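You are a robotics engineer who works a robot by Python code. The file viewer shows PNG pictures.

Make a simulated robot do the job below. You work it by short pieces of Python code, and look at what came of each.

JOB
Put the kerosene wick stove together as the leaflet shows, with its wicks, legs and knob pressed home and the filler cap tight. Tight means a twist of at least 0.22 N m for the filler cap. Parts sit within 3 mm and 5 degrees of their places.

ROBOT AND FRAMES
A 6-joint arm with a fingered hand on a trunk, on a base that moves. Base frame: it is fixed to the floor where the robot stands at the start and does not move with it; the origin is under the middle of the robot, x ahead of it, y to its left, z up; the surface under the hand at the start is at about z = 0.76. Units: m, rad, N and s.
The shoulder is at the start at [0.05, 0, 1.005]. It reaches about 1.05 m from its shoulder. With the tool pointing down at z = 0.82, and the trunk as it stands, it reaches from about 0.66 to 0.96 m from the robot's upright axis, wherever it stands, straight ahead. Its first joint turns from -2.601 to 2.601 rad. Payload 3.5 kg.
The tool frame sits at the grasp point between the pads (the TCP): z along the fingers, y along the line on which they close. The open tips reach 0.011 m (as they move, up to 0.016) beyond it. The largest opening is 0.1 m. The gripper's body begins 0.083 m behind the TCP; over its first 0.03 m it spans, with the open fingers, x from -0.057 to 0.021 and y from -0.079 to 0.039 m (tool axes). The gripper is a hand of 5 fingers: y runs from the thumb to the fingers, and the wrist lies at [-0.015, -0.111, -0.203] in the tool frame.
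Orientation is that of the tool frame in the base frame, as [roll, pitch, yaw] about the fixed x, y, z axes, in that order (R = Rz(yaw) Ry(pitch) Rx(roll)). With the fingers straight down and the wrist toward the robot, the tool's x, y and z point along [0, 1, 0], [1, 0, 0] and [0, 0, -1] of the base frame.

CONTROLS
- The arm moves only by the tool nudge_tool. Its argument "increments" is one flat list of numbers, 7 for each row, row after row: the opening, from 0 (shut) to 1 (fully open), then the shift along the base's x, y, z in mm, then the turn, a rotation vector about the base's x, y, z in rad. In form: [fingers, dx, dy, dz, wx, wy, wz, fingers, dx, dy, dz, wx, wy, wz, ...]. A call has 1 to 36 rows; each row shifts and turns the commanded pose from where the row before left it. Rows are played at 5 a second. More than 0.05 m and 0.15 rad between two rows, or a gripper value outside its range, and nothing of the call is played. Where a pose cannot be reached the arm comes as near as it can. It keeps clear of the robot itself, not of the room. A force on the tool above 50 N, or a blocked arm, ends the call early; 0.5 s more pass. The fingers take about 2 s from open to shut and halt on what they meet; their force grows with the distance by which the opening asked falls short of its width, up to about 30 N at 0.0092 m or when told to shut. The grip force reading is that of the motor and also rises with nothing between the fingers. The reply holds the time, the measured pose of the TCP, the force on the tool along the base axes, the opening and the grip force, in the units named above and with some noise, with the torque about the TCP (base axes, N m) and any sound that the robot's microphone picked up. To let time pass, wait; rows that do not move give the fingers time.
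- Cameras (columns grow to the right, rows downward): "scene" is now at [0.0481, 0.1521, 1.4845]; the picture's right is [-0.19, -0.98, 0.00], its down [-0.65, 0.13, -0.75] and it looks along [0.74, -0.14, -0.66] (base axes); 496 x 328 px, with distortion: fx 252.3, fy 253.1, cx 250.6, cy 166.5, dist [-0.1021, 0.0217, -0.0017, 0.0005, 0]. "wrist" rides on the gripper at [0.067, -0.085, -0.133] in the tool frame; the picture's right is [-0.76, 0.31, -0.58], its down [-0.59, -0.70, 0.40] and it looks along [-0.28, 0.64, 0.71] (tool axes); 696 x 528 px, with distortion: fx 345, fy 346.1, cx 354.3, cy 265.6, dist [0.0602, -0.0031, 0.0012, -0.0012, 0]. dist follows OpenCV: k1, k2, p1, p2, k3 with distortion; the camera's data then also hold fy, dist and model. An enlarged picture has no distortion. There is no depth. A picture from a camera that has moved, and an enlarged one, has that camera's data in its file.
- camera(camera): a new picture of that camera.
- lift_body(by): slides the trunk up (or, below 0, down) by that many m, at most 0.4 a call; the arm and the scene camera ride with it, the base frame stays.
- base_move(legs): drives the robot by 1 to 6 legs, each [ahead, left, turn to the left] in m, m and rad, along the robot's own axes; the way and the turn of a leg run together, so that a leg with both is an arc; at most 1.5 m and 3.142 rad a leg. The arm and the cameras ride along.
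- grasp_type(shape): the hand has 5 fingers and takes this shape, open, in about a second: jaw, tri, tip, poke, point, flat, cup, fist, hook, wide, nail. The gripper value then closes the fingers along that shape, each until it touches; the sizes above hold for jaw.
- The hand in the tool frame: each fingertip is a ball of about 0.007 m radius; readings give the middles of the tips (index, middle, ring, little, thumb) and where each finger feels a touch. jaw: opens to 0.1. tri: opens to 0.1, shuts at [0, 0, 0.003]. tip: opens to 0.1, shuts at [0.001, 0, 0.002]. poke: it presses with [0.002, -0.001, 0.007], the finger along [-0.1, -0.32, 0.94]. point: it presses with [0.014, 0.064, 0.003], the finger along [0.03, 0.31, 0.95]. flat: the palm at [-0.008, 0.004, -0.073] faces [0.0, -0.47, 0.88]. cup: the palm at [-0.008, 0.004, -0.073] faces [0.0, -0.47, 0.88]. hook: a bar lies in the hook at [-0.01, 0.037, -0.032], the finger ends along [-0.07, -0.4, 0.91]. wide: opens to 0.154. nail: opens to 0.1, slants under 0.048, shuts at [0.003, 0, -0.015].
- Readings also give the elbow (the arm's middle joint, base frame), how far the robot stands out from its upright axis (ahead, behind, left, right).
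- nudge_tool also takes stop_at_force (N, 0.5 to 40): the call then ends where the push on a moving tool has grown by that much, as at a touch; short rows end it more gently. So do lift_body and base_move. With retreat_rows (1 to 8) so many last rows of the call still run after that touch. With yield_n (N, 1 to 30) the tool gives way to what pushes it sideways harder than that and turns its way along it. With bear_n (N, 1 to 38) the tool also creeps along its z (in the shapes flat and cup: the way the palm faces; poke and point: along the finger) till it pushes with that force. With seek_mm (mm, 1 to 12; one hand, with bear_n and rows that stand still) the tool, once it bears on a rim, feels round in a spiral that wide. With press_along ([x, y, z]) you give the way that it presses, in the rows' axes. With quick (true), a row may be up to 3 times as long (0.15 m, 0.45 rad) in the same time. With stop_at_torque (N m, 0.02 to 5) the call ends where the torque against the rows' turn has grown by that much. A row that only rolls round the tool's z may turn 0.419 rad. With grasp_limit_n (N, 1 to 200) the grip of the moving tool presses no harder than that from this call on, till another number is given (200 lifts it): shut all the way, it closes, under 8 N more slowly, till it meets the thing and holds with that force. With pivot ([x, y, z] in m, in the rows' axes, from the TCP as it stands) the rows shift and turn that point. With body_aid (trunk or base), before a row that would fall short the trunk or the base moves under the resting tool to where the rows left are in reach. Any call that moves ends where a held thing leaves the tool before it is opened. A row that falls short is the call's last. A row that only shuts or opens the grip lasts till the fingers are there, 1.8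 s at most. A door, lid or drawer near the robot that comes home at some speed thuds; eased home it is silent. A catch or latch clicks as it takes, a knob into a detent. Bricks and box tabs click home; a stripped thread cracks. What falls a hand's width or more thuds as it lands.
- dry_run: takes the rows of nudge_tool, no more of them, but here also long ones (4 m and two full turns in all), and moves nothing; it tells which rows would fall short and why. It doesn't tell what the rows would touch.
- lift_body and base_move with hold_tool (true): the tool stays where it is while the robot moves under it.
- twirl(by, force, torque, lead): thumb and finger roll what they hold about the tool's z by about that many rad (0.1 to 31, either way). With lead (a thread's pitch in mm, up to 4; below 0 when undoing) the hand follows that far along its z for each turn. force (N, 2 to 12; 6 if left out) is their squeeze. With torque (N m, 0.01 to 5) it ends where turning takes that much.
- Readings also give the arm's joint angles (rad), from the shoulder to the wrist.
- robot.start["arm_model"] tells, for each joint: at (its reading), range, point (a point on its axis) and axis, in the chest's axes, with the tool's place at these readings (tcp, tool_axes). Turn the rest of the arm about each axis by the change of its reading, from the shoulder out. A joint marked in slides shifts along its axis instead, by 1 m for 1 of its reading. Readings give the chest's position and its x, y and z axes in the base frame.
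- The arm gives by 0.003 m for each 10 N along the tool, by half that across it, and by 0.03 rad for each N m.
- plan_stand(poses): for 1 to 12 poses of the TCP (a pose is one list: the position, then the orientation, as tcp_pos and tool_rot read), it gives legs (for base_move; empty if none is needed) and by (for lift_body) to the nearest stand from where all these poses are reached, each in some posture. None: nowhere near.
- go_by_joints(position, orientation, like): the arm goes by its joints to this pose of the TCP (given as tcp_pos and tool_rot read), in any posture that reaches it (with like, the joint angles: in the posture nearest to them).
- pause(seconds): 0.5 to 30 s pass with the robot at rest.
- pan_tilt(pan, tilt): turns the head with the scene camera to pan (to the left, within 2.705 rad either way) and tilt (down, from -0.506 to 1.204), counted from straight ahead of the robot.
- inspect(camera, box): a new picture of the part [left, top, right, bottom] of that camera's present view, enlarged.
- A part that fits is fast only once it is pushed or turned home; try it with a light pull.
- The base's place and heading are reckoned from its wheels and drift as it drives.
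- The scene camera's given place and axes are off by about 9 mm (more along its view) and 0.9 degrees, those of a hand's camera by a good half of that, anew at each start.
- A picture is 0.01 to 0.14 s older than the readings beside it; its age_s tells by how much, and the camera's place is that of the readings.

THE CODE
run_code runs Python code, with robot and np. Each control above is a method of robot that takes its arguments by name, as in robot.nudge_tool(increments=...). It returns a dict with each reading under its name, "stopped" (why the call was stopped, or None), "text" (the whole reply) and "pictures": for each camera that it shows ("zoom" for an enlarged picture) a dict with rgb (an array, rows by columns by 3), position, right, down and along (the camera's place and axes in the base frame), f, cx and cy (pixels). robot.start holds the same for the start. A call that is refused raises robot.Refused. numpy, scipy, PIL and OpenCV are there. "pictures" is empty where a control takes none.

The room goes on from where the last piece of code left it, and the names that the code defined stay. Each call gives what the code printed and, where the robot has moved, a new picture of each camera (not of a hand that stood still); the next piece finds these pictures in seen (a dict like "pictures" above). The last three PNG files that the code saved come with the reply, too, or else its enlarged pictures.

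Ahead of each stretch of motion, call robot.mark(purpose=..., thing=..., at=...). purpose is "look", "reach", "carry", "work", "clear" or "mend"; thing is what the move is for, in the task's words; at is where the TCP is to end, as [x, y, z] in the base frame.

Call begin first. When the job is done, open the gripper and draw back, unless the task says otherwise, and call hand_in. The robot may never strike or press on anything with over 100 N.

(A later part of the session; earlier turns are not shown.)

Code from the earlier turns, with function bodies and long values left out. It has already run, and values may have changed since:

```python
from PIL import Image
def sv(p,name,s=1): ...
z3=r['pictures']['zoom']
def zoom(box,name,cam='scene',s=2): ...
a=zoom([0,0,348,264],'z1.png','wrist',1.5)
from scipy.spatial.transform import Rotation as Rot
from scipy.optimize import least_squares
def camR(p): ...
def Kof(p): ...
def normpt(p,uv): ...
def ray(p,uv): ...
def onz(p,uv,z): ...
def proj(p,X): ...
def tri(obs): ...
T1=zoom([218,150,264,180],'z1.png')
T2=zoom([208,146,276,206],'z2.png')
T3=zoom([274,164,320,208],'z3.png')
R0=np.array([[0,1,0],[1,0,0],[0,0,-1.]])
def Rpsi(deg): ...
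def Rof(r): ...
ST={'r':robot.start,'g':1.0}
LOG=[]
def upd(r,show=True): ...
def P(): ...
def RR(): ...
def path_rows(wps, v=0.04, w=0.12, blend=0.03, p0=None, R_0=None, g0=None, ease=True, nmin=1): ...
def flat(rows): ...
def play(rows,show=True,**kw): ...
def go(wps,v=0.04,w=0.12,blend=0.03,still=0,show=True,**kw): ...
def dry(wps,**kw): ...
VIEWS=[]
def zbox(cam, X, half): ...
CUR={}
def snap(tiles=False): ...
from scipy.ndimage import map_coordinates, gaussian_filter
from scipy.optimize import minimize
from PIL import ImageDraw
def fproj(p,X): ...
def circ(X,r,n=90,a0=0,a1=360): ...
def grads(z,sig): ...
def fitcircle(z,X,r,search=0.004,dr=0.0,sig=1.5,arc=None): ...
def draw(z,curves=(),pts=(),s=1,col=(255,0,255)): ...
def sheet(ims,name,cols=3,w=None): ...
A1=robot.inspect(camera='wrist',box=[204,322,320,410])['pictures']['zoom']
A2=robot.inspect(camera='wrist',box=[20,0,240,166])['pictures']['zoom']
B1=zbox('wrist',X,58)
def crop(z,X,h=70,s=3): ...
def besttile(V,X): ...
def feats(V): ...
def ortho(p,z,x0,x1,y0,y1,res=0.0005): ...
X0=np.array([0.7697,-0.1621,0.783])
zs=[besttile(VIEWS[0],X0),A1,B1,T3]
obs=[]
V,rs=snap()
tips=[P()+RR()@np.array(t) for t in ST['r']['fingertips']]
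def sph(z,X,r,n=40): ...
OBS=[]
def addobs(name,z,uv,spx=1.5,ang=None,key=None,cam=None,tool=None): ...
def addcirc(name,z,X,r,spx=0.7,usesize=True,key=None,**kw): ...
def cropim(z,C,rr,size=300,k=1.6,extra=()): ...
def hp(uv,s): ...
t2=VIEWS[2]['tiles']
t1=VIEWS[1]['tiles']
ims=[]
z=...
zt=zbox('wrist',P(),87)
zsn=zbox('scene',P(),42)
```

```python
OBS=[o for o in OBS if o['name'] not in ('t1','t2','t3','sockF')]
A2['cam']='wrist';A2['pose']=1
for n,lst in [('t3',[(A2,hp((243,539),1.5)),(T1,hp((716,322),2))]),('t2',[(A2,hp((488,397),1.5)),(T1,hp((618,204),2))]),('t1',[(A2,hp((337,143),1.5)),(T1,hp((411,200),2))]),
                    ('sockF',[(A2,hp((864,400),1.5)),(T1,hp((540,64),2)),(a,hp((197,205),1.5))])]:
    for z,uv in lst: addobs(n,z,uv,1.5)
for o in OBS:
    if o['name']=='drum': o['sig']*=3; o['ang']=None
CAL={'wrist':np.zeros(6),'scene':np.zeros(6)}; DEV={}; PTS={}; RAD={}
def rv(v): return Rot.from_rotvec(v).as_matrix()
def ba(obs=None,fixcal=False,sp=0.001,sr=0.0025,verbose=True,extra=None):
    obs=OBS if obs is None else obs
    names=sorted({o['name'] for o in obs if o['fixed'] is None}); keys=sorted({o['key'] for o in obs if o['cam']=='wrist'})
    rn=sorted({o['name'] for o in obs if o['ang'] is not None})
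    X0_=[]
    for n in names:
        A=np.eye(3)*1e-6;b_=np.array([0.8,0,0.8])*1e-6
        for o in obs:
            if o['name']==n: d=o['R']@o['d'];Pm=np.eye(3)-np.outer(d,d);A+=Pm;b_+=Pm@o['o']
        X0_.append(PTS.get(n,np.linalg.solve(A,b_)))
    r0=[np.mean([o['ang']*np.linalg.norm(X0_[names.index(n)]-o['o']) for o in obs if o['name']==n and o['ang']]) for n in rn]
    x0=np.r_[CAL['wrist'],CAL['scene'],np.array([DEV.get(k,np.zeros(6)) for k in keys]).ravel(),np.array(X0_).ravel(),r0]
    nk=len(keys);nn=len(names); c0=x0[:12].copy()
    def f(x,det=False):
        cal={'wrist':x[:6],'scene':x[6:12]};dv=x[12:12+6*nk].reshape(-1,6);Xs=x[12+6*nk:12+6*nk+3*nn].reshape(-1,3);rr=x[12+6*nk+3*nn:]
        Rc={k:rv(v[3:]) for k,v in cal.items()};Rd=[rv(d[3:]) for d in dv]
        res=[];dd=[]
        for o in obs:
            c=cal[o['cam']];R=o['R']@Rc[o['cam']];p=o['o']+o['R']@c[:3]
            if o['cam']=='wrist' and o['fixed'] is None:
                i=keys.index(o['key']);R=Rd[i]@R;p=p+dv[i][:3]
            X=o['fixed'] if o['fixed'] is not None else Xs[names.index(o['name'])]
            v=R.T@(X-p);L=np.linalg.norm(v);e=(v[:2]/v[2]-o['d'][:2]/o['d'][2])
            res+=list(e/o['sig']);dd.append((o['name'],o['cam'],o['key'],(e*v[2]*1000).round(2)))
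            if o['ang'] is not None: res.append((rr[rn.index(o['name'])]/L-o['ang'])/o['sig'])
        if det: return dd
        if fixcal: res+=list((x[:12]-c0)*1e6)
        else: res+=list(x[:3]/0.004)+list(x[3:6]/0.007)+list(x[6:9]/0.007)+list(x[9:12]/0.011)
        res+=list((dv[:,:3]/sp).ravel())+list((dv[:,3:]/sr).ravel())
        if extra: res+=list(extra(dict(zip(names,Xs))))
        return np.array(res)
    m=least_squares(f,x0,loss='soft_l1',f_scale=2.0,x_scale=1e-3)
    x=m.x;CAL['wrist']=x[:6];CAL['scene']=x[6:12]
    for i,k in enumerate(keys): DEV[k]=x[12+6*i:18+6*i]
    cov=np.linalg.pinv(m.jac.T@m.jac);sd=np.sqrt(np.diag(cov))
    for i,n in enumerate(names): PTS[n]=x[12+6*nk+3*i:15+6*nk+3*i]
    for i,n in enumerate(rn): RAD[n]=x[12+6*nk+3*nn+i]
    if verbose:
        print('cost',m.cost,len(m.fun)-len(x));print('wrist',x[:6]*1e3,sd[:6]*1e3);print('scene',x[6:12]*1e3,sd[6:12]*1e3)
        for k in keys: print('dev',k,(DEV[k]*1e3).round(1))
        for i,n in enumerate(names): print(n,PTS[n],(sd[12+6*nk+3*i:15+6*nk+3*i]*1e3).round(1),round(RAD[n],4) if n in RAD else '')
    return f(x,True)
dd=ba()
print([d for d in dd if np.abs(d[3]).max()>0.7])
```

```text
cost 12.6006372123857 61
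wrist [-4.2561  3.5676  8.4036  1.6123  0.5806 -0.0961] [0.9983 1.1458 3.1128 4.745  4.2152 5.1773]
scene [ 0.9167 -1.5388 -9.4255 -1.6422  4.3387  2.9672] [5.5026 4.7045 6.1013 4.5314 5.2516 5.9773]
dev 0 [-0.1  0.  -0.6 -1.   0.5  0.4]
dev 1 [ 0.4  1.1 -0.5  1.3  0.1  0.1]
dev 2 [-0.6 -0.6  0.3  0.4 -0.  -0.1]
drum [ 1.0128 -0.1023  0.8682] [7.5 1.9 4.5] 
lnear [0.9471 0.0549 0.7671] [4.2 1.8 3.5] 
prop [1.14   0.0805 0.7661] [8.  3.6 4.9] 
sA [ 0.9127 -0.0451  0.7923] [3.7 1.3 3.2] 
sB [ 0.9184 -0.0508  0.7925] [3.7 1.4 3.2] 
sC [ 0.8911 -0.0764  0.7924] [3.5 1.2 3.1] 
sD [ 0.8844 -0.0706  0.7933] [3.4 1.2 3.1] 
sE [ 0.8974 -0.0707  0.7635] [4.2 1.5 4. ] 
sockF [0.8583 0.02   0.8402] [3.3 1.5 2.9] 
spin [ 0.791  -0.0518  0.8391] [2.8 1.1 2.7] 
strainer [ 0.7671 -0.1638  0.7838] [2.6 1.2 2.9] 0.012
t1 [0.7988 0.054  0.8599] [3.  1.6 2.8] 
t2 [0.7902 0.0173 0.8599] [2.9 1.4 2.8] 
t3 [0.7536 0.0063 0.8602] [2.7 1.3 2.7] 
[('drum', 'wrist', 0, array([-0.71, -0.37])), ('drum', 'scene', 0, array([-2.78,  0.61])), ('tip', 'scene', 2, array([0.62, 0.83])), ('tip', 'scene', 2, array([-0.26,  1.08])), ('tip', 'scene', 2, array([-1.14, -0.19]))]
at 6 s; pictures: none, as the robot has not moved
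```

```python
def cz(z,dev=True):
    # the picture with the calibrated camera
    cam=z.get('cam') or ('scene' if z['position'][2]>1.3 else 'wrist'); c=CAL[cam];R0_=camR(z);R=R0_@rv(c[3:]);p=np.array(z['position'])+R0_@c[:3]
    if dev and cam=='wrist' and z.get('pose') in DEV: d=DEV[z['pose']];R=rv(d[3:])@R;p=p+d[:3]
    q=dict(z);q.update(position=p,right=R[:,0],down=R[:,1],along=R[:,2],raw=z);return q
def look():
    V,_=snap();V['r']=LOG[-1]
    R=RR();p=P();w=V['wrist'];print('view',len(VIEWS)-1,'cam in tool',(R.T@(w['position']-p)*1e3).round(1));return V
def zb(cam,X,half):
    p=cz(CUR[cam]); uv=proj(p,X)[0]; H,W=p['rgb'].shape[:2]; hh=half*H/W
    u=min(max(uv[0],half),W-half); v=min(max(uv[1],hh),H-hh)
    box=[int(round(u-half)),int(round(v-hh)),int(round(u+half)),int(round(v+hh))]
    z=robot.inspect(camera=cam,box=box)['pictures']['zoom']; z['cam']=cam; z['pose']=len(VIEWS)-1; return z
def tipsw(): return [P()+RR()@np.array(t) for t in ST['r']['fingertips']]
X=PTS['strainer']
r=go([([X[0],X[1],0.7835],25,0.45)],v=0.02)
V=look(); print(r['fingertips'])
C1=zb('wrist',P(),100); q=cz(C1); tips=tipsw()
draw(q,[sph(q,tips[i],0.007) for i in (0,1,4)]+[circ(X,0.012)],[P()],s=1.5).save('z1.png')
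C2=zb('scene',P(),42); q=cz(C2)
draw(q,[sph(q,tips[i],0.007) for i in (0,1,4)]+[circ(X,0.012,30)],[P()],s=2).save('z2.png')
```

```text
t 7.0 p [ 0.7668 -0.1647  0.7821] tilt/psi [ 0.11 -0.15 25.05] F [1.0, -0.5, 0.1] T [-0.01, 0.02, 0.0] gap 0.0447 gf 0.1 STOP: None
view 4 cam in tool [  65.   -85.5 -133.7]
[[0.0071, 0.0289, 0.0042], [-0.0087, 0.0284, 0.0024], [-0.0232, -0.0171, -0.0411], [-0.0332, -0.016, -0.0485], [-0.0005, -0.0293, 0.0036]]
at 7 s; pictures: scene, wrist, z1.png, z2.png
```

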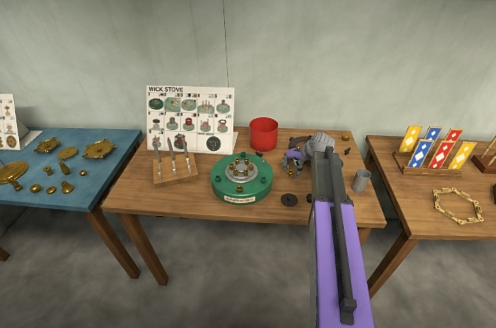

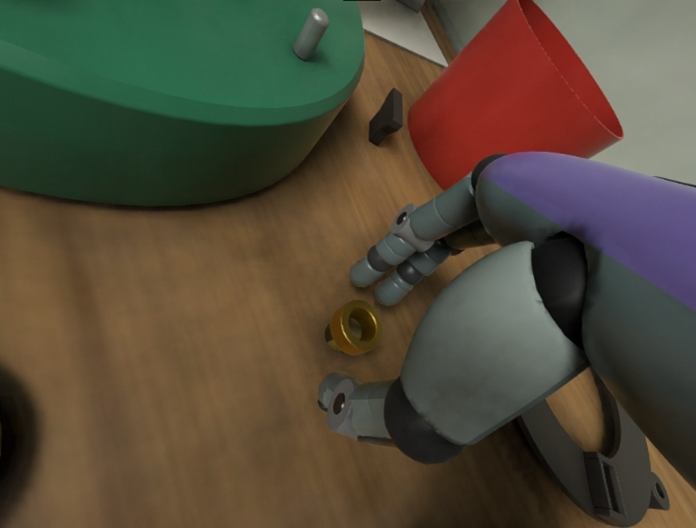

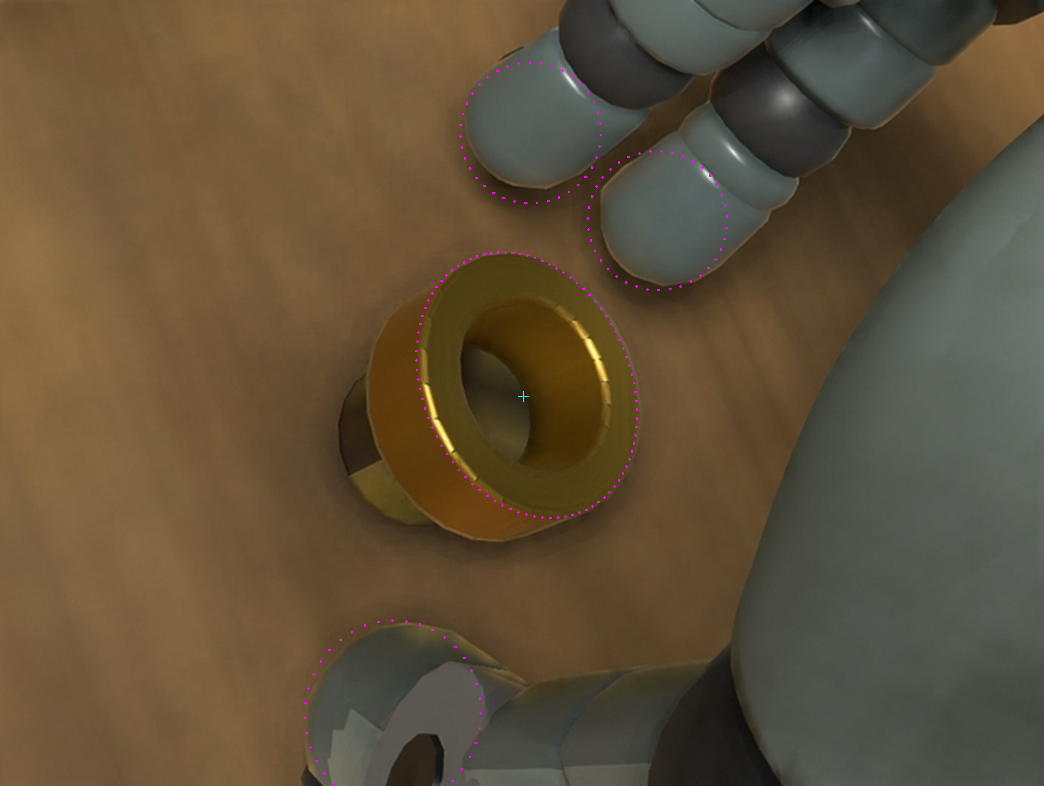

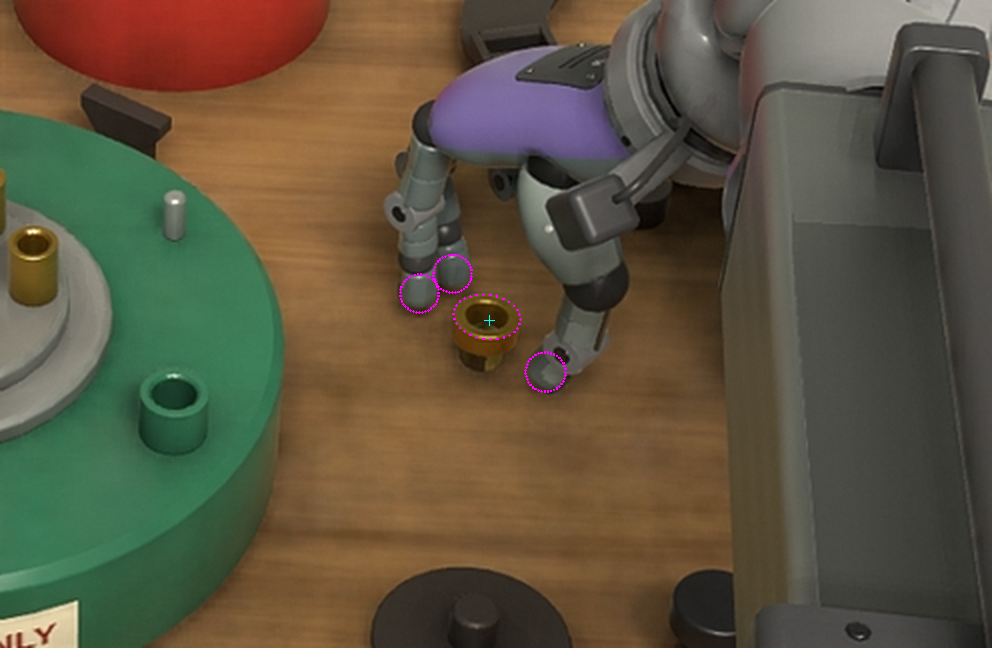

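```python
C,rr,s=addcirc('strainer',C1,onz(C1,hp((528,385),1.5),0.783),0.0128,search=0.001,dr=0.0012,sig=1.0); print(C,rr,s)
im0=cropim(C1,C,rr,400)
for i,uv in [(0,(535,118)),(1,(669,215))]: addobs('tip',C1,hp(uv,1.5),8,tool=tips[i])
addobs('tip',C1,hp((396,713),1.5),10,tool=tips[4])
dd=ba()
r=play([[0,0,0,0,0,0,0]],grasp_limit_n=10)
print(r['text'])
V=look()
D1=zb('wrist',P(),100); q=cz(D1); tips=tipsw()
draw(q,[sph(q,tips[i],0.007) for i in (0,1,4)]+[circ(PTS['strainer'],0.012)],[P()],s=1.5).save('z1.png')
```

```text
[ 0.774  -0.1655  0.783 ] 0.012882286161846968 0.8498126352140222
cost 13.864134998470615 70
wrist [-4.517   3.9662  9.2822  1.8216  1.0476  0.4078] [0.8468 1.0441 2.4917 4.6573 4.0271 5.0017]
scene [ 1.0723 -1.0342 -9.2943 -1.3708  4.19    3.1505] [5.4895 4.6187 5.8189 4.3985 5.216  5.845 ]
dev 0 [ 0.   0.  -0.5 -0.9  0.3  0.3]
dev 1 [ 0.5  1.1 -0.5  1.2 -0.   0.1]
dev 2 [-0.4 -0.7  0.2  0.4 -0.1 -0.1]
dev 4 [-0.2  0.   0.3 -0.  -0.  -0. ]
drum [ 1.0138 -0.1026  0.8673] [7.3 1.7 4.2] 
lnear [0.9481 0.0548 0.766 ] [3.7 1.7 3.1] 
prop [1.1413 0.0803 0.7652] [7.5 3.5 4.5] 
sA [ 0.9136 -0.0453  0.7913] [3.2 1.2 2.7] 
sB [ 0.9193 -0.0511  0.7915] [3.2 1.2 2.7] 
sC [ 0.8921 -0.0766  0.7914] [3.  1.1 2.7] 
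sD [ 0.8853 -0.0708  0.7923] [2.9 1.1 2.6] 
sE [ 0.8983 -0.071   0.7625] [3.8 1.4 3.6] 
sockF [0.8592 0.0199 0.8392] [2.8 1.4 2.5] 
spin [ 0.7917 -0.052   0.8381] [2.3 1.  2.2] 
strainer [ 0.7678 -0.1641  0.7827] [2.1 0.9 2.4] 0.012
t1 [0.7996 0.0539 0.8589] [2.5 1.5 2.3] 
t2 [0.7909 0.0171 0.8589] [2.4 1.3 2.3] 
t3 [0.7543 0.0061 0.8593] [2.2 1.2 2.3] 
t 8.7 p [ 0.7669 -0.1646  0.7822] tilt/psi [ 0.11 -0.15 25.05] F [-0.4, -0.1, -0.9] T [0.01, -0.02, -0.02] gap 0.0178 gf 5.2 STOP: None
clock: 8.7
tcp_pos: [0.7669, -0.1646, 0.7822]
tool_rot: [3.139, -0.002, 2.008]
ft_force: [-0.4, -0.1, -0.9]
mean force: [0.0, -0.38, 0.17]
wrist_torque: [0.01, -0.02, -0.02]
finger_gap: 0.0178
grasp_force: 5.2
shape: tri
fingertips: [[0.0089, 0.0156, 0.0045], [-0.0089, 0.0144, 0.0035], [-0.0235, -0.0165, -0.0412], [-0.0337, -0.0159, -0.05], [0.0001, -0.0181, 0.0027]]
touch: [[0.0063, 0.0097, 0.0036], [-0.0064, 0.0101, 0.0044], -, -, [0.0, -0.0119, 0.0034]]
joint angles: [0.349, 1.543, 0.0, 0.182, 0.503, -1.107, -0.915]
elbow: [0.5771, -0.193, 0.9913]
joints allow a turn about the tool's z of: [2.967, -1.396]
trunk travel left (down, up): [-0.5, 0.21]
robot x, y, heading: [-0.0001, -0.0014, -0.002]
stands out: [0.82, 0.31, 0.31, 0.31]
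chest position: [0.0015, 0.0009, 1.0055]
chest axes: [[1.0, 0.0, -0.0009], [0.0, 1.0, -0.0002], [0.0009, 0.0002, 1.0]]
head pan, tilt: [-0.194, 0.719]
view 5 cam in tool [  64.9  -85.6 -133.7]
at 9 s; pictures: scene, wrist, z1.png
```

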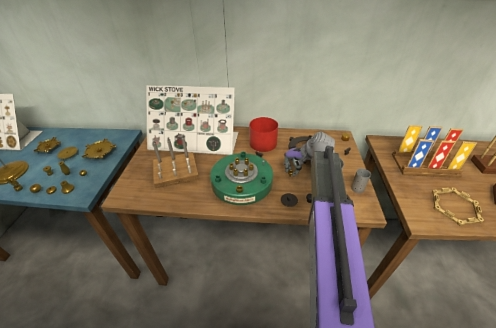

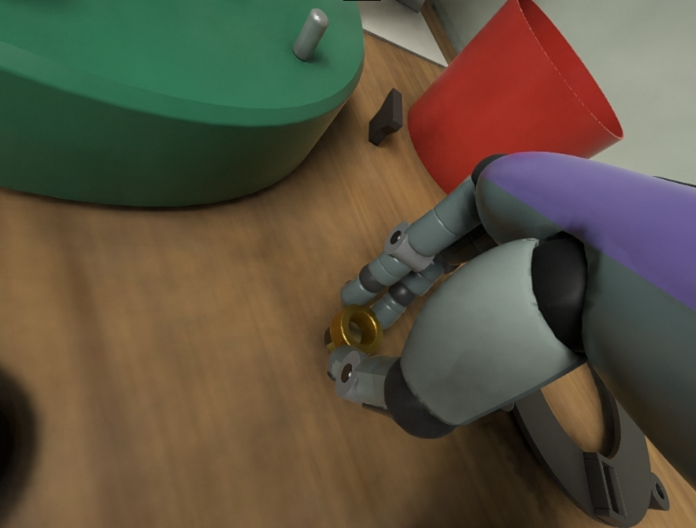

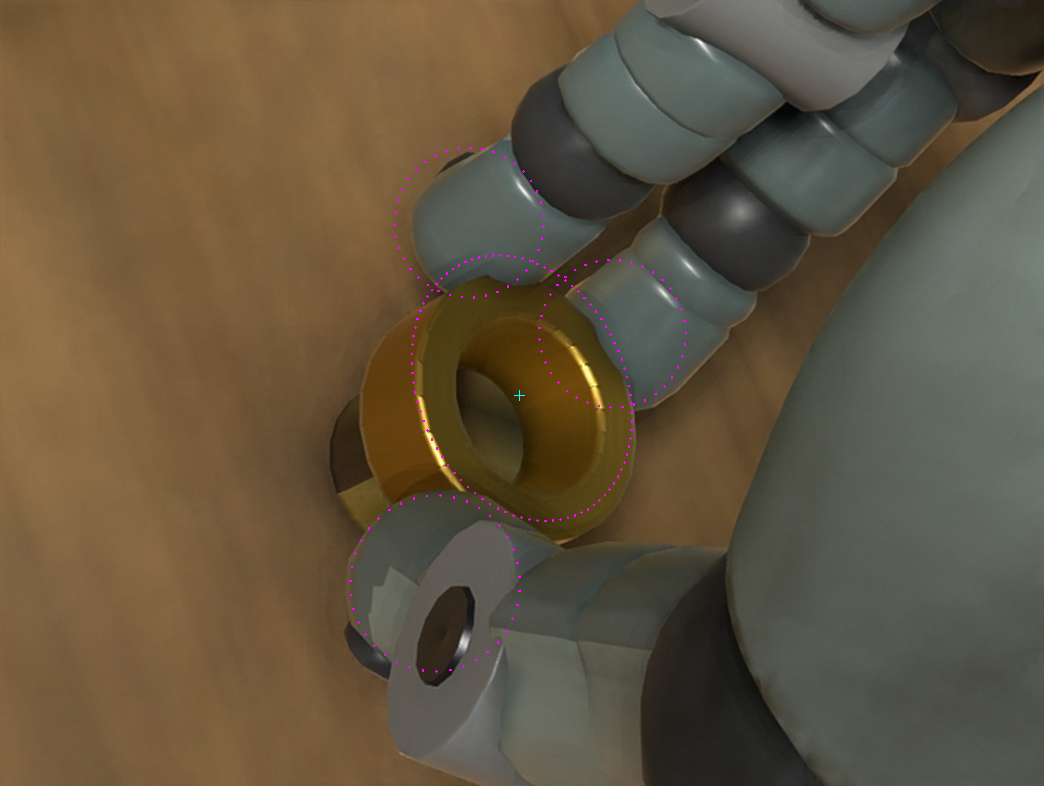

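```python
q=cz(T2)
print('spindle base',onz(q,hp((729,196),2),0.82),PTS['spin'])
for zz in (0.83,0.835): print('neck',onz(q,hp((470,452),2),zz))
print('neck base',onz(q,hp((471,479),2),0.82))
N0=onz(q,hp((470,452),2),0.834)
robot.mark(purpose='carry',thing='filler strainer',at=[float(N0[0]),float(N0[1]),0.842])
r=go([([0.767,-0.164,0.83],25,0),([0.755,-0.14,0.885],28,0),([0.715,-0.06,0.90],35,0)])
V=look(); print(r['fingertips'],r.get('touch'))
E1=robot.inspect(camera='wrist',box=[0,0,400,304])['pictures']['zoom'];E1['cam']='wrist';E1['pose']=len(VIEWS)-1; sv(E1,'z1.png',1.5)
```

```text
spindle base [ 0.7935 -0.0529  0.82  ] [ 0.7917 -0.052   0.8381]
neck [0.6715 0.0662 0.83  ]
neck [0.6667 0.0669 0.835 ]
neck base [0.6686 0.0666 0.82  ]
t 10.6 p [ 0.7142 -0.0601  0.8998] tilt/psi [-0.23 -0.21 34.96] F [0.1, -0.5, 0.0] T [-0.02, -0.06, -0.04] gap 0.0169 gf 7.0 STOP: None
view 6 cam in tool [  64.9  -84.8 -133. ]
[[0.0088, 0.0142, 0.0043], [-0.0097, 0.0145, 0.0041], [-0.0234, -0.0205, -0.055], [-0.0325, -0.0172, -0.0628], [0.0005, -0.0171, 0.0028]] [[0.006, 0.0097, 0.0041], [-0.0071, 0.0092, 0.0043], None, None, [0.0, -0.011, 0.0031]]
at 11 s; pictures: scene, wrist, z1.png
```

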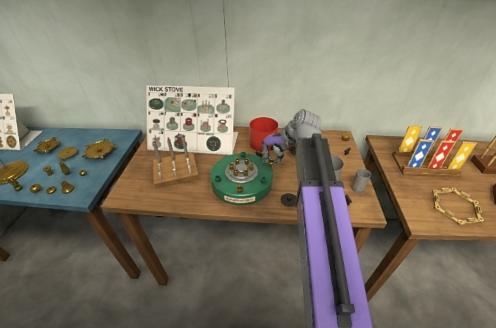

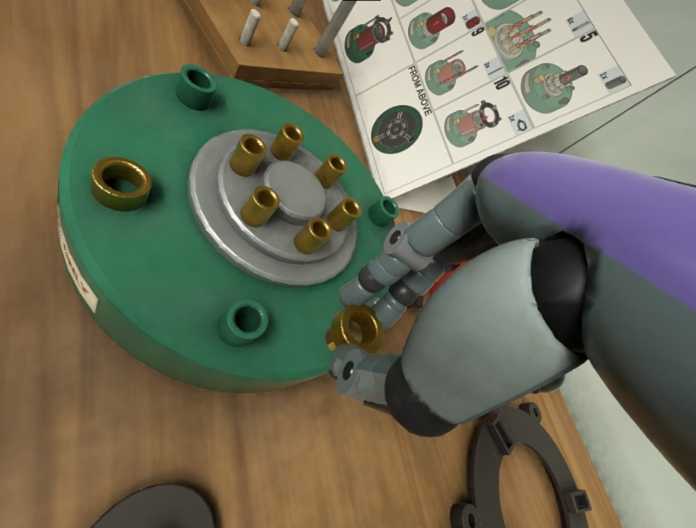

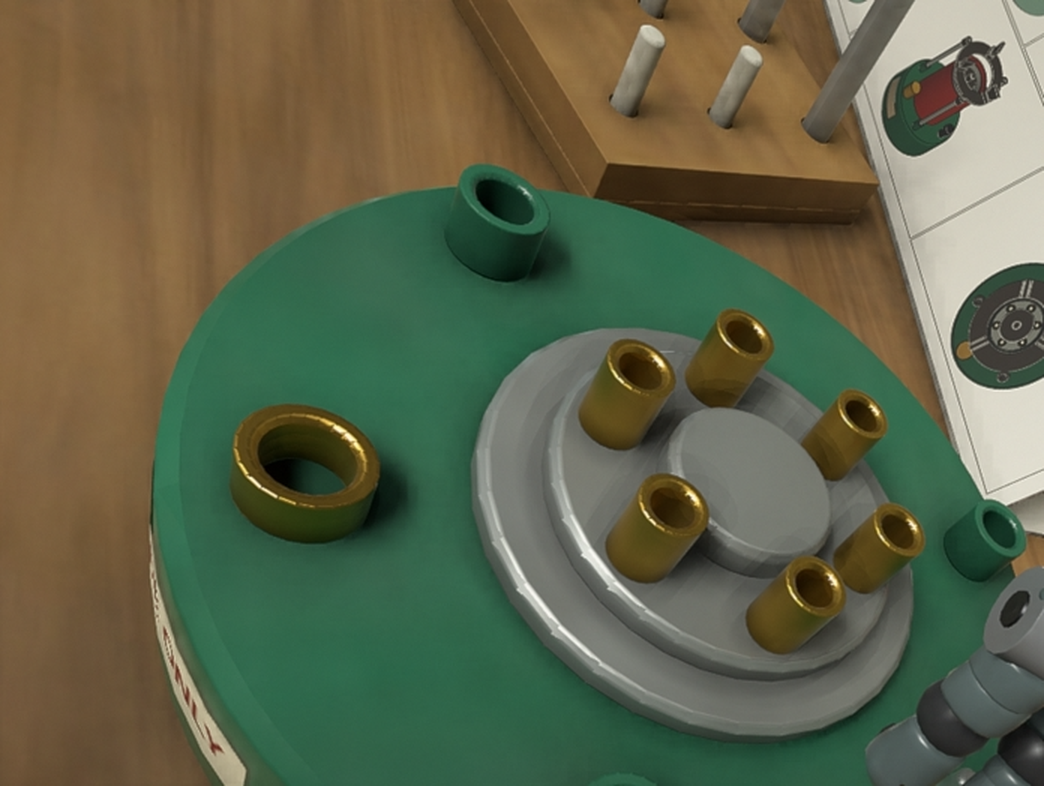

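```python
def fithole(z,X,r,search=0.0015,dr=0.001,sig=1.0,pol=1,arc=None):
    X=np.array(X,float);o=np.array(z['position']); az=np.degrees(np.arctan2(X[1]-o[1],X[0]-o[0]))
    a0,a1=(0,360) if arc is None else (az+arc[0],az+arc[1])
    n=72;t=np.radians(np.linspace(a0,a1,n,endpoint=False));U=np.c_[np.cos(t),np.sin(t),np.zeros(n)];Tn=np.c_[-np.sin(t),np.cos(t),np.zeros(n)]
    L=np.log(z['rgb'].astype(float).sum(2)+30); pxs=np.linalg.norm(X-o)/z['f']
    def mk(s):
        gx=gaussian_filter(L,s,order=(0,1));gy=gaussian_filter(L,s,order=(1,0))
        def sc(q):
            pts=X+[q[0],q[1],0]+(r+q[2])*U;uv=fproj(z,pts);tt=fproj(z,pts+1e-4*Tn)-uv;tt/=np.linalg.norm(tt,axis=1)[:,None];nn=np.c_[tt[:,1],-tt[:,0]]
            nn*=np.sign((nn*(fproj(z,pts+1e-4*U)-uv)).sum(1))[:,None]
            g=pol*(map_coordinates(gx,[uv[:,1],uv[:,0]],order=1)*nn[:,0]+map_coordinates(gy,[uv[:,1],uv[:,0]],order=1)*nn[:,1])
            return -np.mean(np.sign(g)*np.abs(g)**0.6)
        return sc
    st=max(search/5,pxs);sc=mk(max(sig,0.7*st/pxs));gs=np.arange(-search,search+1e-9,st);rs=[0] if dr==0 else np.linspace(-dr,dr,7)
    cand=sorted([(sc((a,b,c)),a,b,c) for a in gs for b in gs for c in rs])[:3];sc=mk(sig);best=None
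    for _,a_,b_,c_ in cand:
        f=lambda q:sc((q[0]*1e-3,q[1]*1e-3,np.clip(q[2]*1e-3,-dr,dr)));q0=np.array([a_,b_,c_])*1e3
        m=minimize(f,q0,method='Nelder-Mead',options=dict(initial_simplex=q0+np.r_[np.zeros((1,3)),np.eye(3)*st*600],xatol=0.005,fatol=1e-7))
        if best is None or m.fun<best.fun: best=m
    q=best.x*1e-3;return X+[q[0],q[1],0],r+np.clip(q[2],-dr,dr),-best.fun
def hole(name,z,uv,zz,r0,spx=0.8,add=True,X=None,size=False,**kw):
    q=cz(z); Xi=onz(q,uv,zz) if X is None else X
    C,rr,s=fithole(q,Xi,r0,**kw)
    if add: addobs(name,z,fproj(q,C)[0],spx,ang=rr/np.linalg.norm(C-q['position']) if size else None)
    IMS.append(cropim(q,C,rr,180,2.0)); print(name,z['cam'],z['pose'],C,round(rr*1e3,2),round(s,3)); return C,rr
OBS=[o for o in OBS if o['name'] not in ('t1','t2','t3','sockF')]
IMS=[]
E2=robot.inspect(camera='wrist',box=[190,280,306,368])['pictures']['zoom'];E2['cam']='wrist';E2['pose']=6
for n,uv in dict(t0=(742,334),t1=(862,413),t2=(899,531),t3=(816,587),t4=(677,504),t5=(642,369)).items(): hole(n,E1,hp(uv,1.5),0.8575,0.005)
for n,uv in dict(t0=(289,317),t1=(411,202),t2=(618,206),t3=(716,325),t4=(599,448),t5=(379,442)).items(): hole(n,T1,hp(uv,2),0.8575,0.005)
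for n,uv in dict(t1=(337,149),t2=(488,402),t3=(245,546)).items(): hole(n,A2,hp(uv,1.5),0.8575,0.005)
for n,z,uv in [('sockF',A2,hp((864,404),1.5)),('sockF',T1,hp((540,67),2)),('sockF',a,hp((197,208),1.5)),('sockF',E1,hp((1000,528),1.5)),('sockL',E1,hp((504,202),1.5)),('sockL',T2,hp((235,332),2)),('sockR',T2,hp((728,345),2)),('sockR',E2,fproj(E2,onz(CUR['wrist'],(248,319),0.838))[0])]:
    hole(n,z,uv,0.838,0.007)
for z,uv in [(E1,hp((306,455),1.5)),(T2,hp((470,453),2))]: hole('neck',z,uv,0.833,0.009,dr=0.0015)
sheet(IMS,'z1.png',9)
```

```text
t0 wrist 6 [0.7726 0.0808 0.8575] 5.33 0.434
t1 wrist 6 [0.8007 0.0545 0.8575] 5.27 0.492
t2 wrist 6 [0.792  0.0172 0.8575] 5.32 0.433
t3 wrist 6 [0.7554 0.0063 0.8575] 5.33 0.432
t4 wrist 6 [0.7274 0.0326 0.8575] 5.43 0.34
t5 wrist 6 [0.7359 0.0698 0.8575] 5.35 0.376
t0 scene 0 [0.7726 0.0804 0.8575] 5.3 0.4
t1 scene 0 [0.8001 0.054  0.8575] 5.31 0.436
t2 scene 0 [0.7912 0.0169 0.8575] 5.28 0.396
t3 scene 0 [0.755  0.0061 0.8575] 5.31 0.427
t4 scene 0 [0.7274 0.0326 0.8575] 5.34 0.369
t5 scene 0 [0.7363 0.0697 0.8575] 5.34 0.365
t1 wrist 1 [0.8002 0.0544 0.8575] 5.32 0.394
t2 wrist 1 [0.7914 0.0172 0.8575] 5.37 0.32
t3 wrist 1 [0.7548 0.0064 0.8575] 5.38 0.34
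sockF wrist 1 [0.8598 0.02   0.838 ] 7.31 0.424
sockF scene 0 [0.8594 0.0197 0.838 ] 7.3 0.418
sockF wrist 0 [0.8595 0.0199 0.838 ] 7.31 0.49
sockF wrist 6 [0.8606 0.0204 0.838 ] 7.25 0.459
sockL wrist 6 [0.7348 0.1381 0.838 ] 7.24 0.522
sockL scene 0 [0.7353 0.1385 0.838 ] 7.33 0.481
sockR scene 0 [ 0.6957 -0.0282  0.838 ] 7.38 0.475
sockR wrist 6 [ 0.6956 -0.0292  0.838 ] 7.42 0.4
neck wrist 6 [0.6671 0.0668 0.833 ] 8.66 0.376
neck scene 0 [0.6685 0.0669 0.833 ] 8.54 0.404
at 11 s; pictures: z1.png
```

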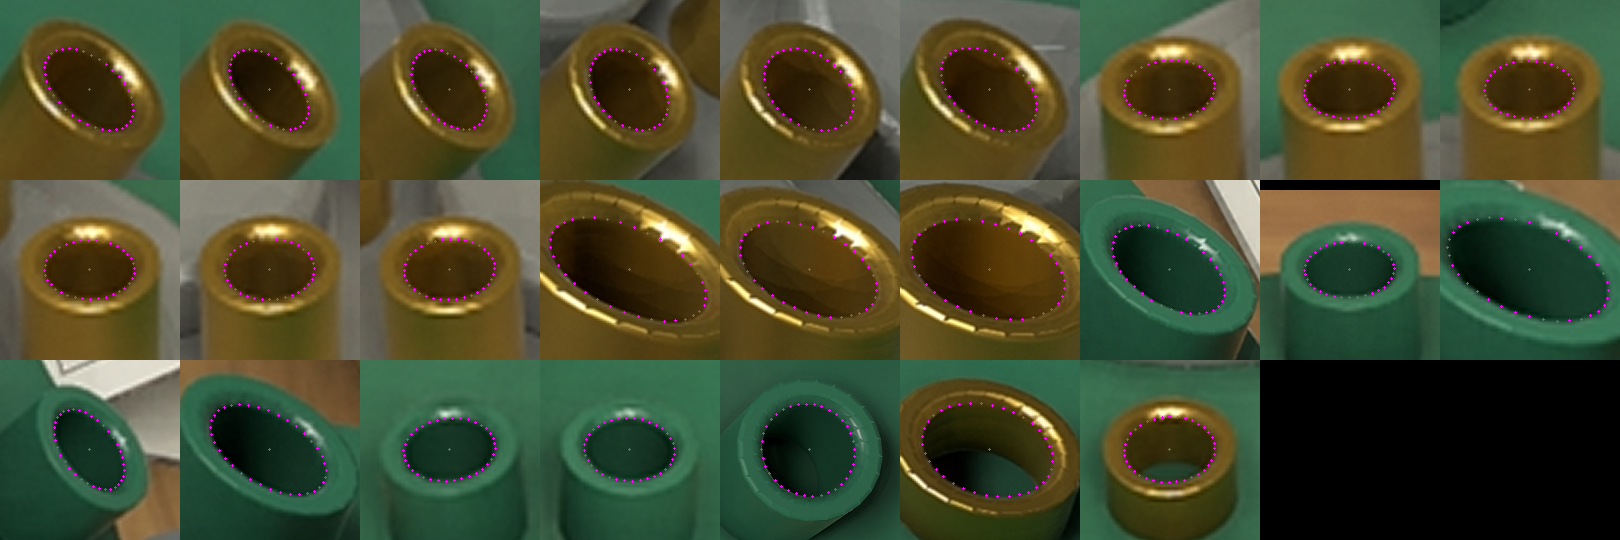

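```python
def extra(Xs):
    out=[]
    for grp in (['t%d'%i for i in range(6)],['sockF','sockL','sockR']):
        zz=np.array([Xs[n][2] for n in grp if n in Xs])
        if len(zz): out+=list((zz-zz.mean())/0.00015)
    return out
dd=ba(extra=extra)
print([d for d in dd if np.abs(d[3]).max()>0.7])
TC=np.mean([PTS['t%d'%i] for i in range(6)],0);print('centre',TC,np.mean([PTS[n] for n in ('sockF','sockL','sockR')],0))
for n in ['t%d'%i for i in range(6)]+['sockF','sockL','sockR','neck','spin']:
    d=PTS[n]-TC;print(n,round(np.hypot(*d[:2])*1e3,2),round(np.degrees(np.arctan2(d[1],d[0])),2),round(d[2]*1e3,2))
E3=zb('wrist',P(),58);q=cz(E3)
IMS=[]
C,rr,s=fithole(q,P()+[0,0,0.0005],0.0075,search=0.002,dr=0.001);print(RR().T@(C-P()),rr,s)
C2_,rr2,s=fithole(cz(C1),PTS['strainer'],0.0075,search=0.002,dr=0.001);print(C2_-PTS['strainer'],rr2,s)
sheet([cropim(q,C,rr,500,2.8,[circ(C,0.012)]),cropim(cz(C1),C2_,rr2,500,2.8,[circ(C2_,0.012),circ(C2_-[0,0,0.010],0.012),circ(C2_-[0,0,0.021],0.008)])],'z1.png')
```

```text
cost 15.385536181558603 93
wrist [-4.2862  4.0992 10.2022  1.8779  0.1399  3.1407] [0.7448 0.8726 2.2824 3.6962 3.5246 4.166 ]
scene [  4.5189  -1.8788 -10.8868  -2.0726   0.6779   3.5703] [4.7143 3.3284 5.2662 3.1995 4.5274 4.3631]
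dev 0 [-0.1 -0.1 -0.5 -0.9  0.4  0.3]
dev 1 [ 0.4  1.  -0.5  0.8 -0.6  0.8]
dev 2 [-0.3 -0.7  0.3  0.1  0.   0.3]
dev 4 [-0.2  0.1  0.4  0.  -0.1  0. ]
dev 6 [ 0.2  0.2 -0.3  0.8  0.7 -1.3]
drum [ 1.016  -0.1029  0.866 ] [7.1 1.6 4. ] 
lnear [0.9501 0.0554 0.7648] [3.5 1.6 2.8] 
neck [0.6678 0.0666 0.8335] [2.  1.4 2.3] 
prop [1.1442 0.0808 0.764 ] [7.3 3.4 4.2] 
sA [ 0.9152 -0.0452  0.7902] [3.  1.1 2.5] 
sB [ 0.9209 -0.051   0.7903] [3.1 1.1 2.5] 
sC [ 0.8933 -0.0766  0.7904] [2.9 1.  2.5] 
sD [ 0.8866 -0.0708  0.7913] [2.8 1.  2.5] 
sE [ 0.8994 -0.071   0.7616] [3.7 1.3 3.5] 
sockF [0.8607 0.0199 0.8375] [2.6 1.1 2.2] 
sockL [0.7361 0.1385 0.8374] [2.4 1.7 2.2] 
sockR [ 0.6962 -0.0289  0.8374] [1.9 0.8 2.2] 
spin [ 0.7925 -0.0522  0.8377] [2.2 0.9 2.1] 
strainer [ 0.7682 -0.1641  0.7823] [2.  0.8 2.4] 0.0119
t0 [0.773  0.0804 0.8574] [2.4 1.3 2.1] 
t1 [0.8008 0.054  0.8574] [2.4 1.2 2.1] 
t2 [0.7919 0.0169 0.8574] [2.3 1.  2.1] 
t3 [0.7553 0.006  0.8574] [2.1 1.  2.1] 
t4 [0.7278 0.0324 0.8574] [2.1 1.1 2.1] 
t5 [0.7366 0.0696 0.8574] [2.2 1.3 2.1] 
[('drum', 'scene', 0, array([-2.48,  0.72])), ('tip', 'wrist', 2, array([0.85, 0.23])), ('tip', 'wrist', 2, array([ 0.77, -0.36])), ('tip', 'scene', 2, array([-0.19,  0.9 ])), ('tip', 'scene', 2, array([-1.2, -0.4])), ('tip', 'wrist', 4, array([-0.27,  1.03])), ('tip', 'wrist', 4, array([-0.86,  0.14]))]
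centre [0.7642 0.0432 0.8574] [0.7643 0.0432 0.8375]
t0 38.2 76.68 -0.01
t1 38.13 16.46 -0.01
t2 38.22 -43.62 -0.01
t3 38.24 -103.46 0.02
t4 38.03 -163.51 0.01
t5 38.22 136.38 0.0
sockF 99.22 -13.6 -19.94
sockL 99.34 106.45 -19.96
sockR 99.13 -133.35 -19.96
neck 99.21 166.35 -23.9
spin 99.5 -73.49 -19.72
[-0.0005 -0.0003 -0.0005] 0.007734759146793893 0.1527866999896441
[-0.     -0.0002  0.    ] 0.007785101348773378 0.2265470913972738
at 11 s; pictures: z1.png
```

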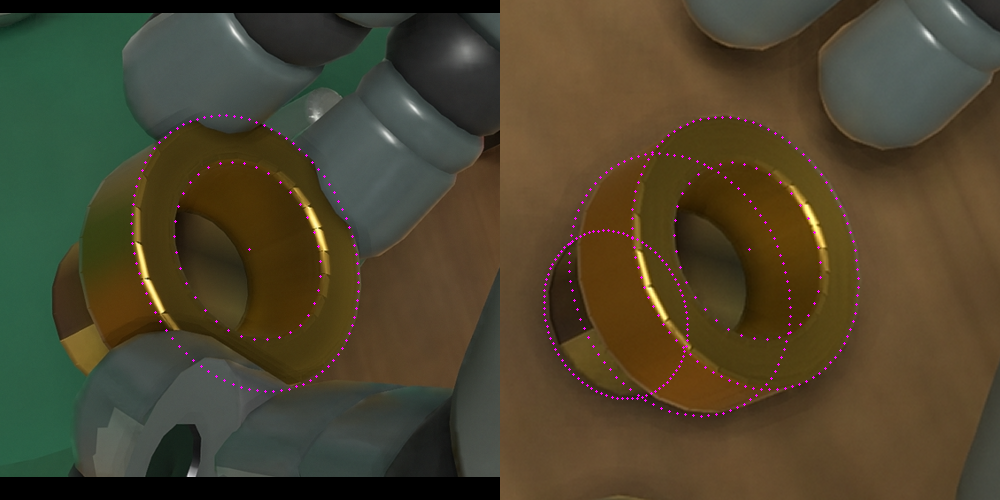

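```python
MT=np.array([0.0655,-0.085,-0.133]); MR=np.mean([Rot.from_matrix(Rof(V['r']).T@camR(V['wrist'])).as_rotvec() for V in VIEWS],0); MR=rv(MR)
def toolc(w=None):
    # tool pose as the hand camera's given place tells it
    w=CUR['wrist'] if w is None else w
    R=camR(w)@MR.T; return np.array(w['position'])-R@MT,R
def fresh():
    CUR['wrist']=robot.camera(camera='wrist')['pictures']['wrist'];CUR['wrist']['cam']='wrist';CUR['wrist']['pose']=None;return toolc()
def intool(X,z=None):
    # calibrated world point (seen in picture z with its deviation) -> tool frame
    z=CUR['wrist'] if z is None else z
    q=cz(z);q0=cz(z,False);Xc=camR(q).T@(np.array(X)-q['position']);X0=q0['position']+camR(q0)@Xc
    p,R=toolc(z);return R.T@(X0-p)
def goc(wps,v=0.04,w=0.12,blend=0.03,still=0,show=True,**kw):
    p,R=fresh()
    rows=path_rows(wps,v,w,blend,p0=p,R_0=R); rows+= [[rows[-1][0],0,0,0,0,0,0]]*still
    r=play(rows,show,**kw); p,R=fresh()
    if show: print('   cam-based',p,Rot.from_matrix(R@R0.T).as_euler('xyz',degrees=True).round(2),'err mm',((p-np.array(wps[-1][0]))*1e3).round(1))
    return r
h=intool(C,E3);print(h)
HS=h
N=PTS['neck']
tgt=N+[0,0,0.036]-Rpsi(45)@HS
r=goc([([0.675,0.05,0.892],43,0),(tgt,45,0)])
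V=look()
F1=zb('wrist',N+[0,0,0.015],75);q=cz(F1);p,R=toolc()
draw(q,[circ(N,0.0086),circ(p+R@HS,0.012),circ(p+R@(HS+[0,0,0.02]),0.0077)],s=1.5).save('z1.png')
F2=zb('scene',N+[0,0,0.015],42);q=cz(F2)
draw(q,[circ(N,0.0086,30),circ(p+R@HS,0.012,30),circ(p+R@(HS+[0,0,0.02]),0.0077,30)],s=2).save('z2.png')
```

```text
[ 0.     -0.0006 -0.001 ]
t 12.2 p [0.6677 0.0683 0.8687] tilt/psi [ 0.52  0.03 44.93] F [0.2, 0.7, 0.4] T [-0.03, 0.01, 0.0] gap 0.0156 gf 7.0 STOP: None
   cam-based [0.667  0.0677 0.8699] [ 0.3  -0.   44.87] err mm [-1.3  0.6  1.3]
view 7 cam in tool [  66.2  -86.  -133.9]
at 12 s; pictures: scene, wrist, z1.png, z2.png
```

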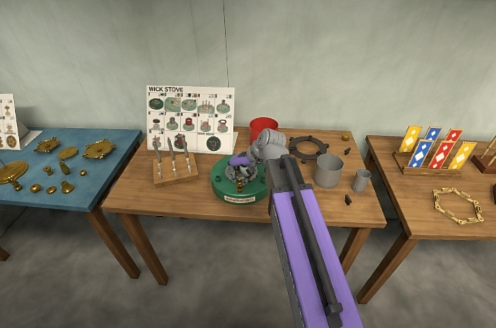

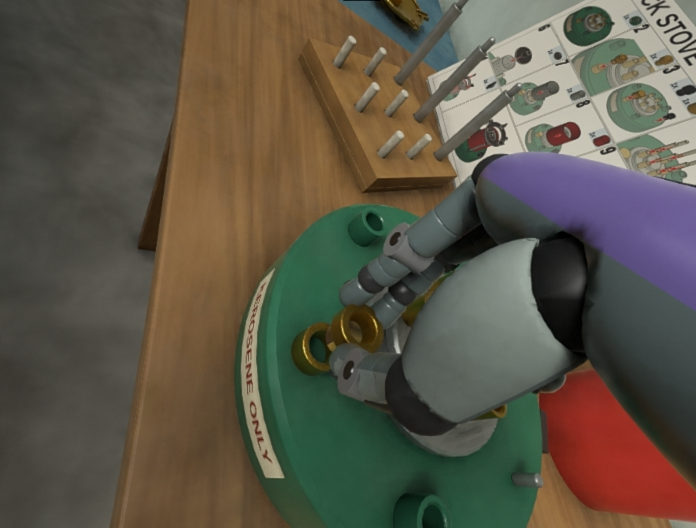

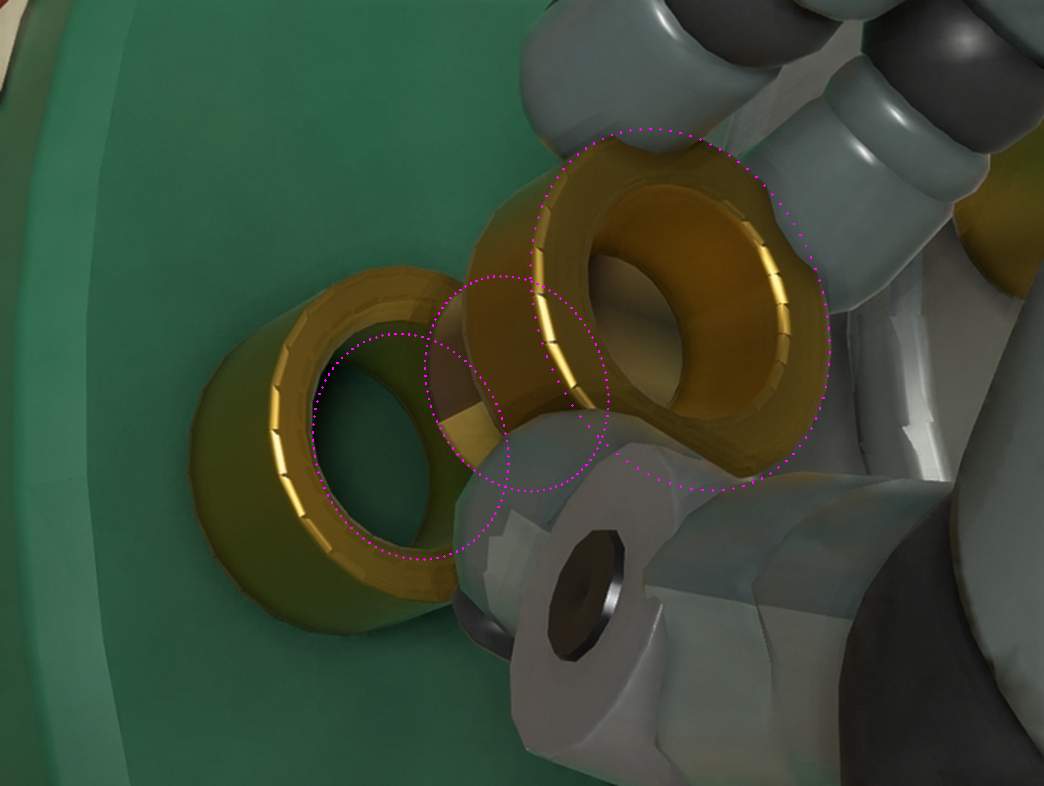

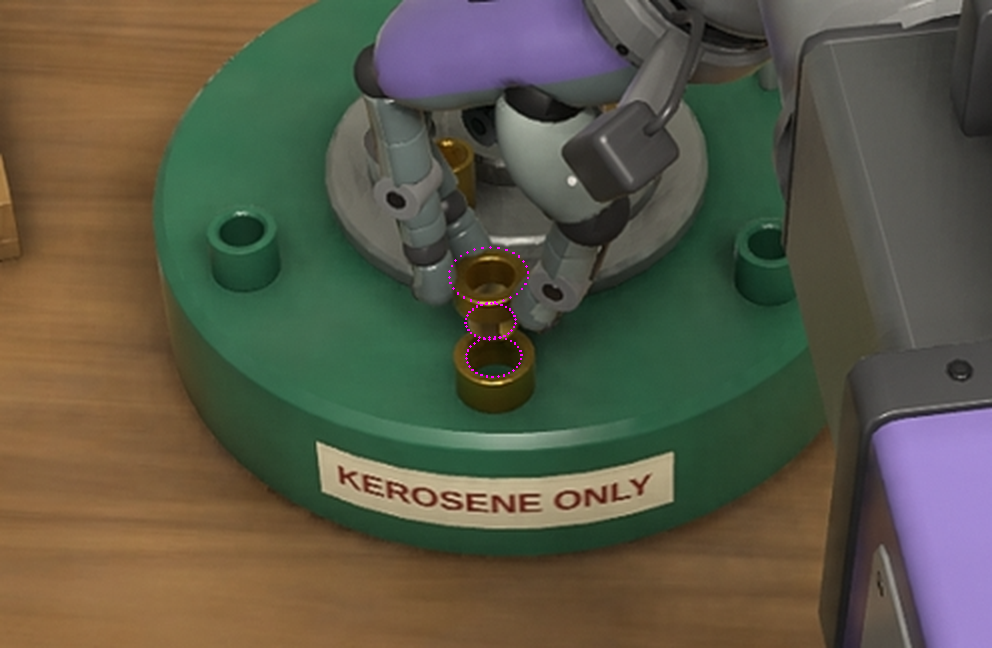

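```python
def zs_(box):
    z=robot.inspect(camera='scene',box=box)['pictures']['zoom'];z['cam']='scene';z['pose']=len(VIEWS)-1;return z
G1=zs_([322,126,372,160]);G2=zs_([322,160,386,212]);G3=zs_([284,130,334,168]);G4=zs_([306,148,350,192]);G5=zs_([244,112,284,140]);G6=zs_([294,186,336,212])
sv(G1,'z1.png',2);sv(G2,'z2.png',2)
IMS=[]
Cn,rr=hole('neck',F1,hp((412,435),1.5),N[2],0.0086,dr=0.0003,search=0.001,arc=(45,300))
p,R=toolc(); hw=p+R@HS
print('offset',(Cn-hw)*1e3)
tgt=Cn-Rpsi(45)@HS
r=goc([([tgt[0],tgt[1],Cn[2]+0.025],45,0)],v=0.008)
V=look()
F3=zb('wrist',N+[0,0,0.015],75);q=cz(F3);p,R=toolc()
Cn2,rr=hole('neck',F3,None,N[2],0.0086,X=Cn,dr=0.0003,search=0.001,arc=(70,250),add=False)
print('offset',(Cn2-(p+R@(HS+[0,0,0.02])))*1e3)
draw(q,[circ(Cn2,0.0086),circ(p+R@HS,0.012),circ(p+R@(HS+[0,0,0.02]),0.0077)],s=1.2).save('z3.png')
```

```text
neck wrist 7 [0.6682 0.0676 0.8335] 8.75 0.37
offset [  1.613    0.2905 -37.3059]
t 13.2 p [0.6679 0.0682 0.8567] tilt/psi [ 0.52 -0.03 44.93] F [-0.5, -0.5, 0.0] T [0.0, 0.04, -0.01] gap 0.0156 gf 7.1 STOP: None
   cam-based [0.6683 0.0686 0.8576] [ 0.43  0.01 44.83] err mm [-0.2  0.6 -0.9]
view 8 cam in tool [  65.8  -84.2 -133.9]
neck wrist 8 [0.6675 0.0682 0.8335] 8.8 0.32
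offset [-0.3568 -0.0512 -5.0398]
at 13 s; pictures: scene, wrist, z1.png, z2.png, z3.png
```

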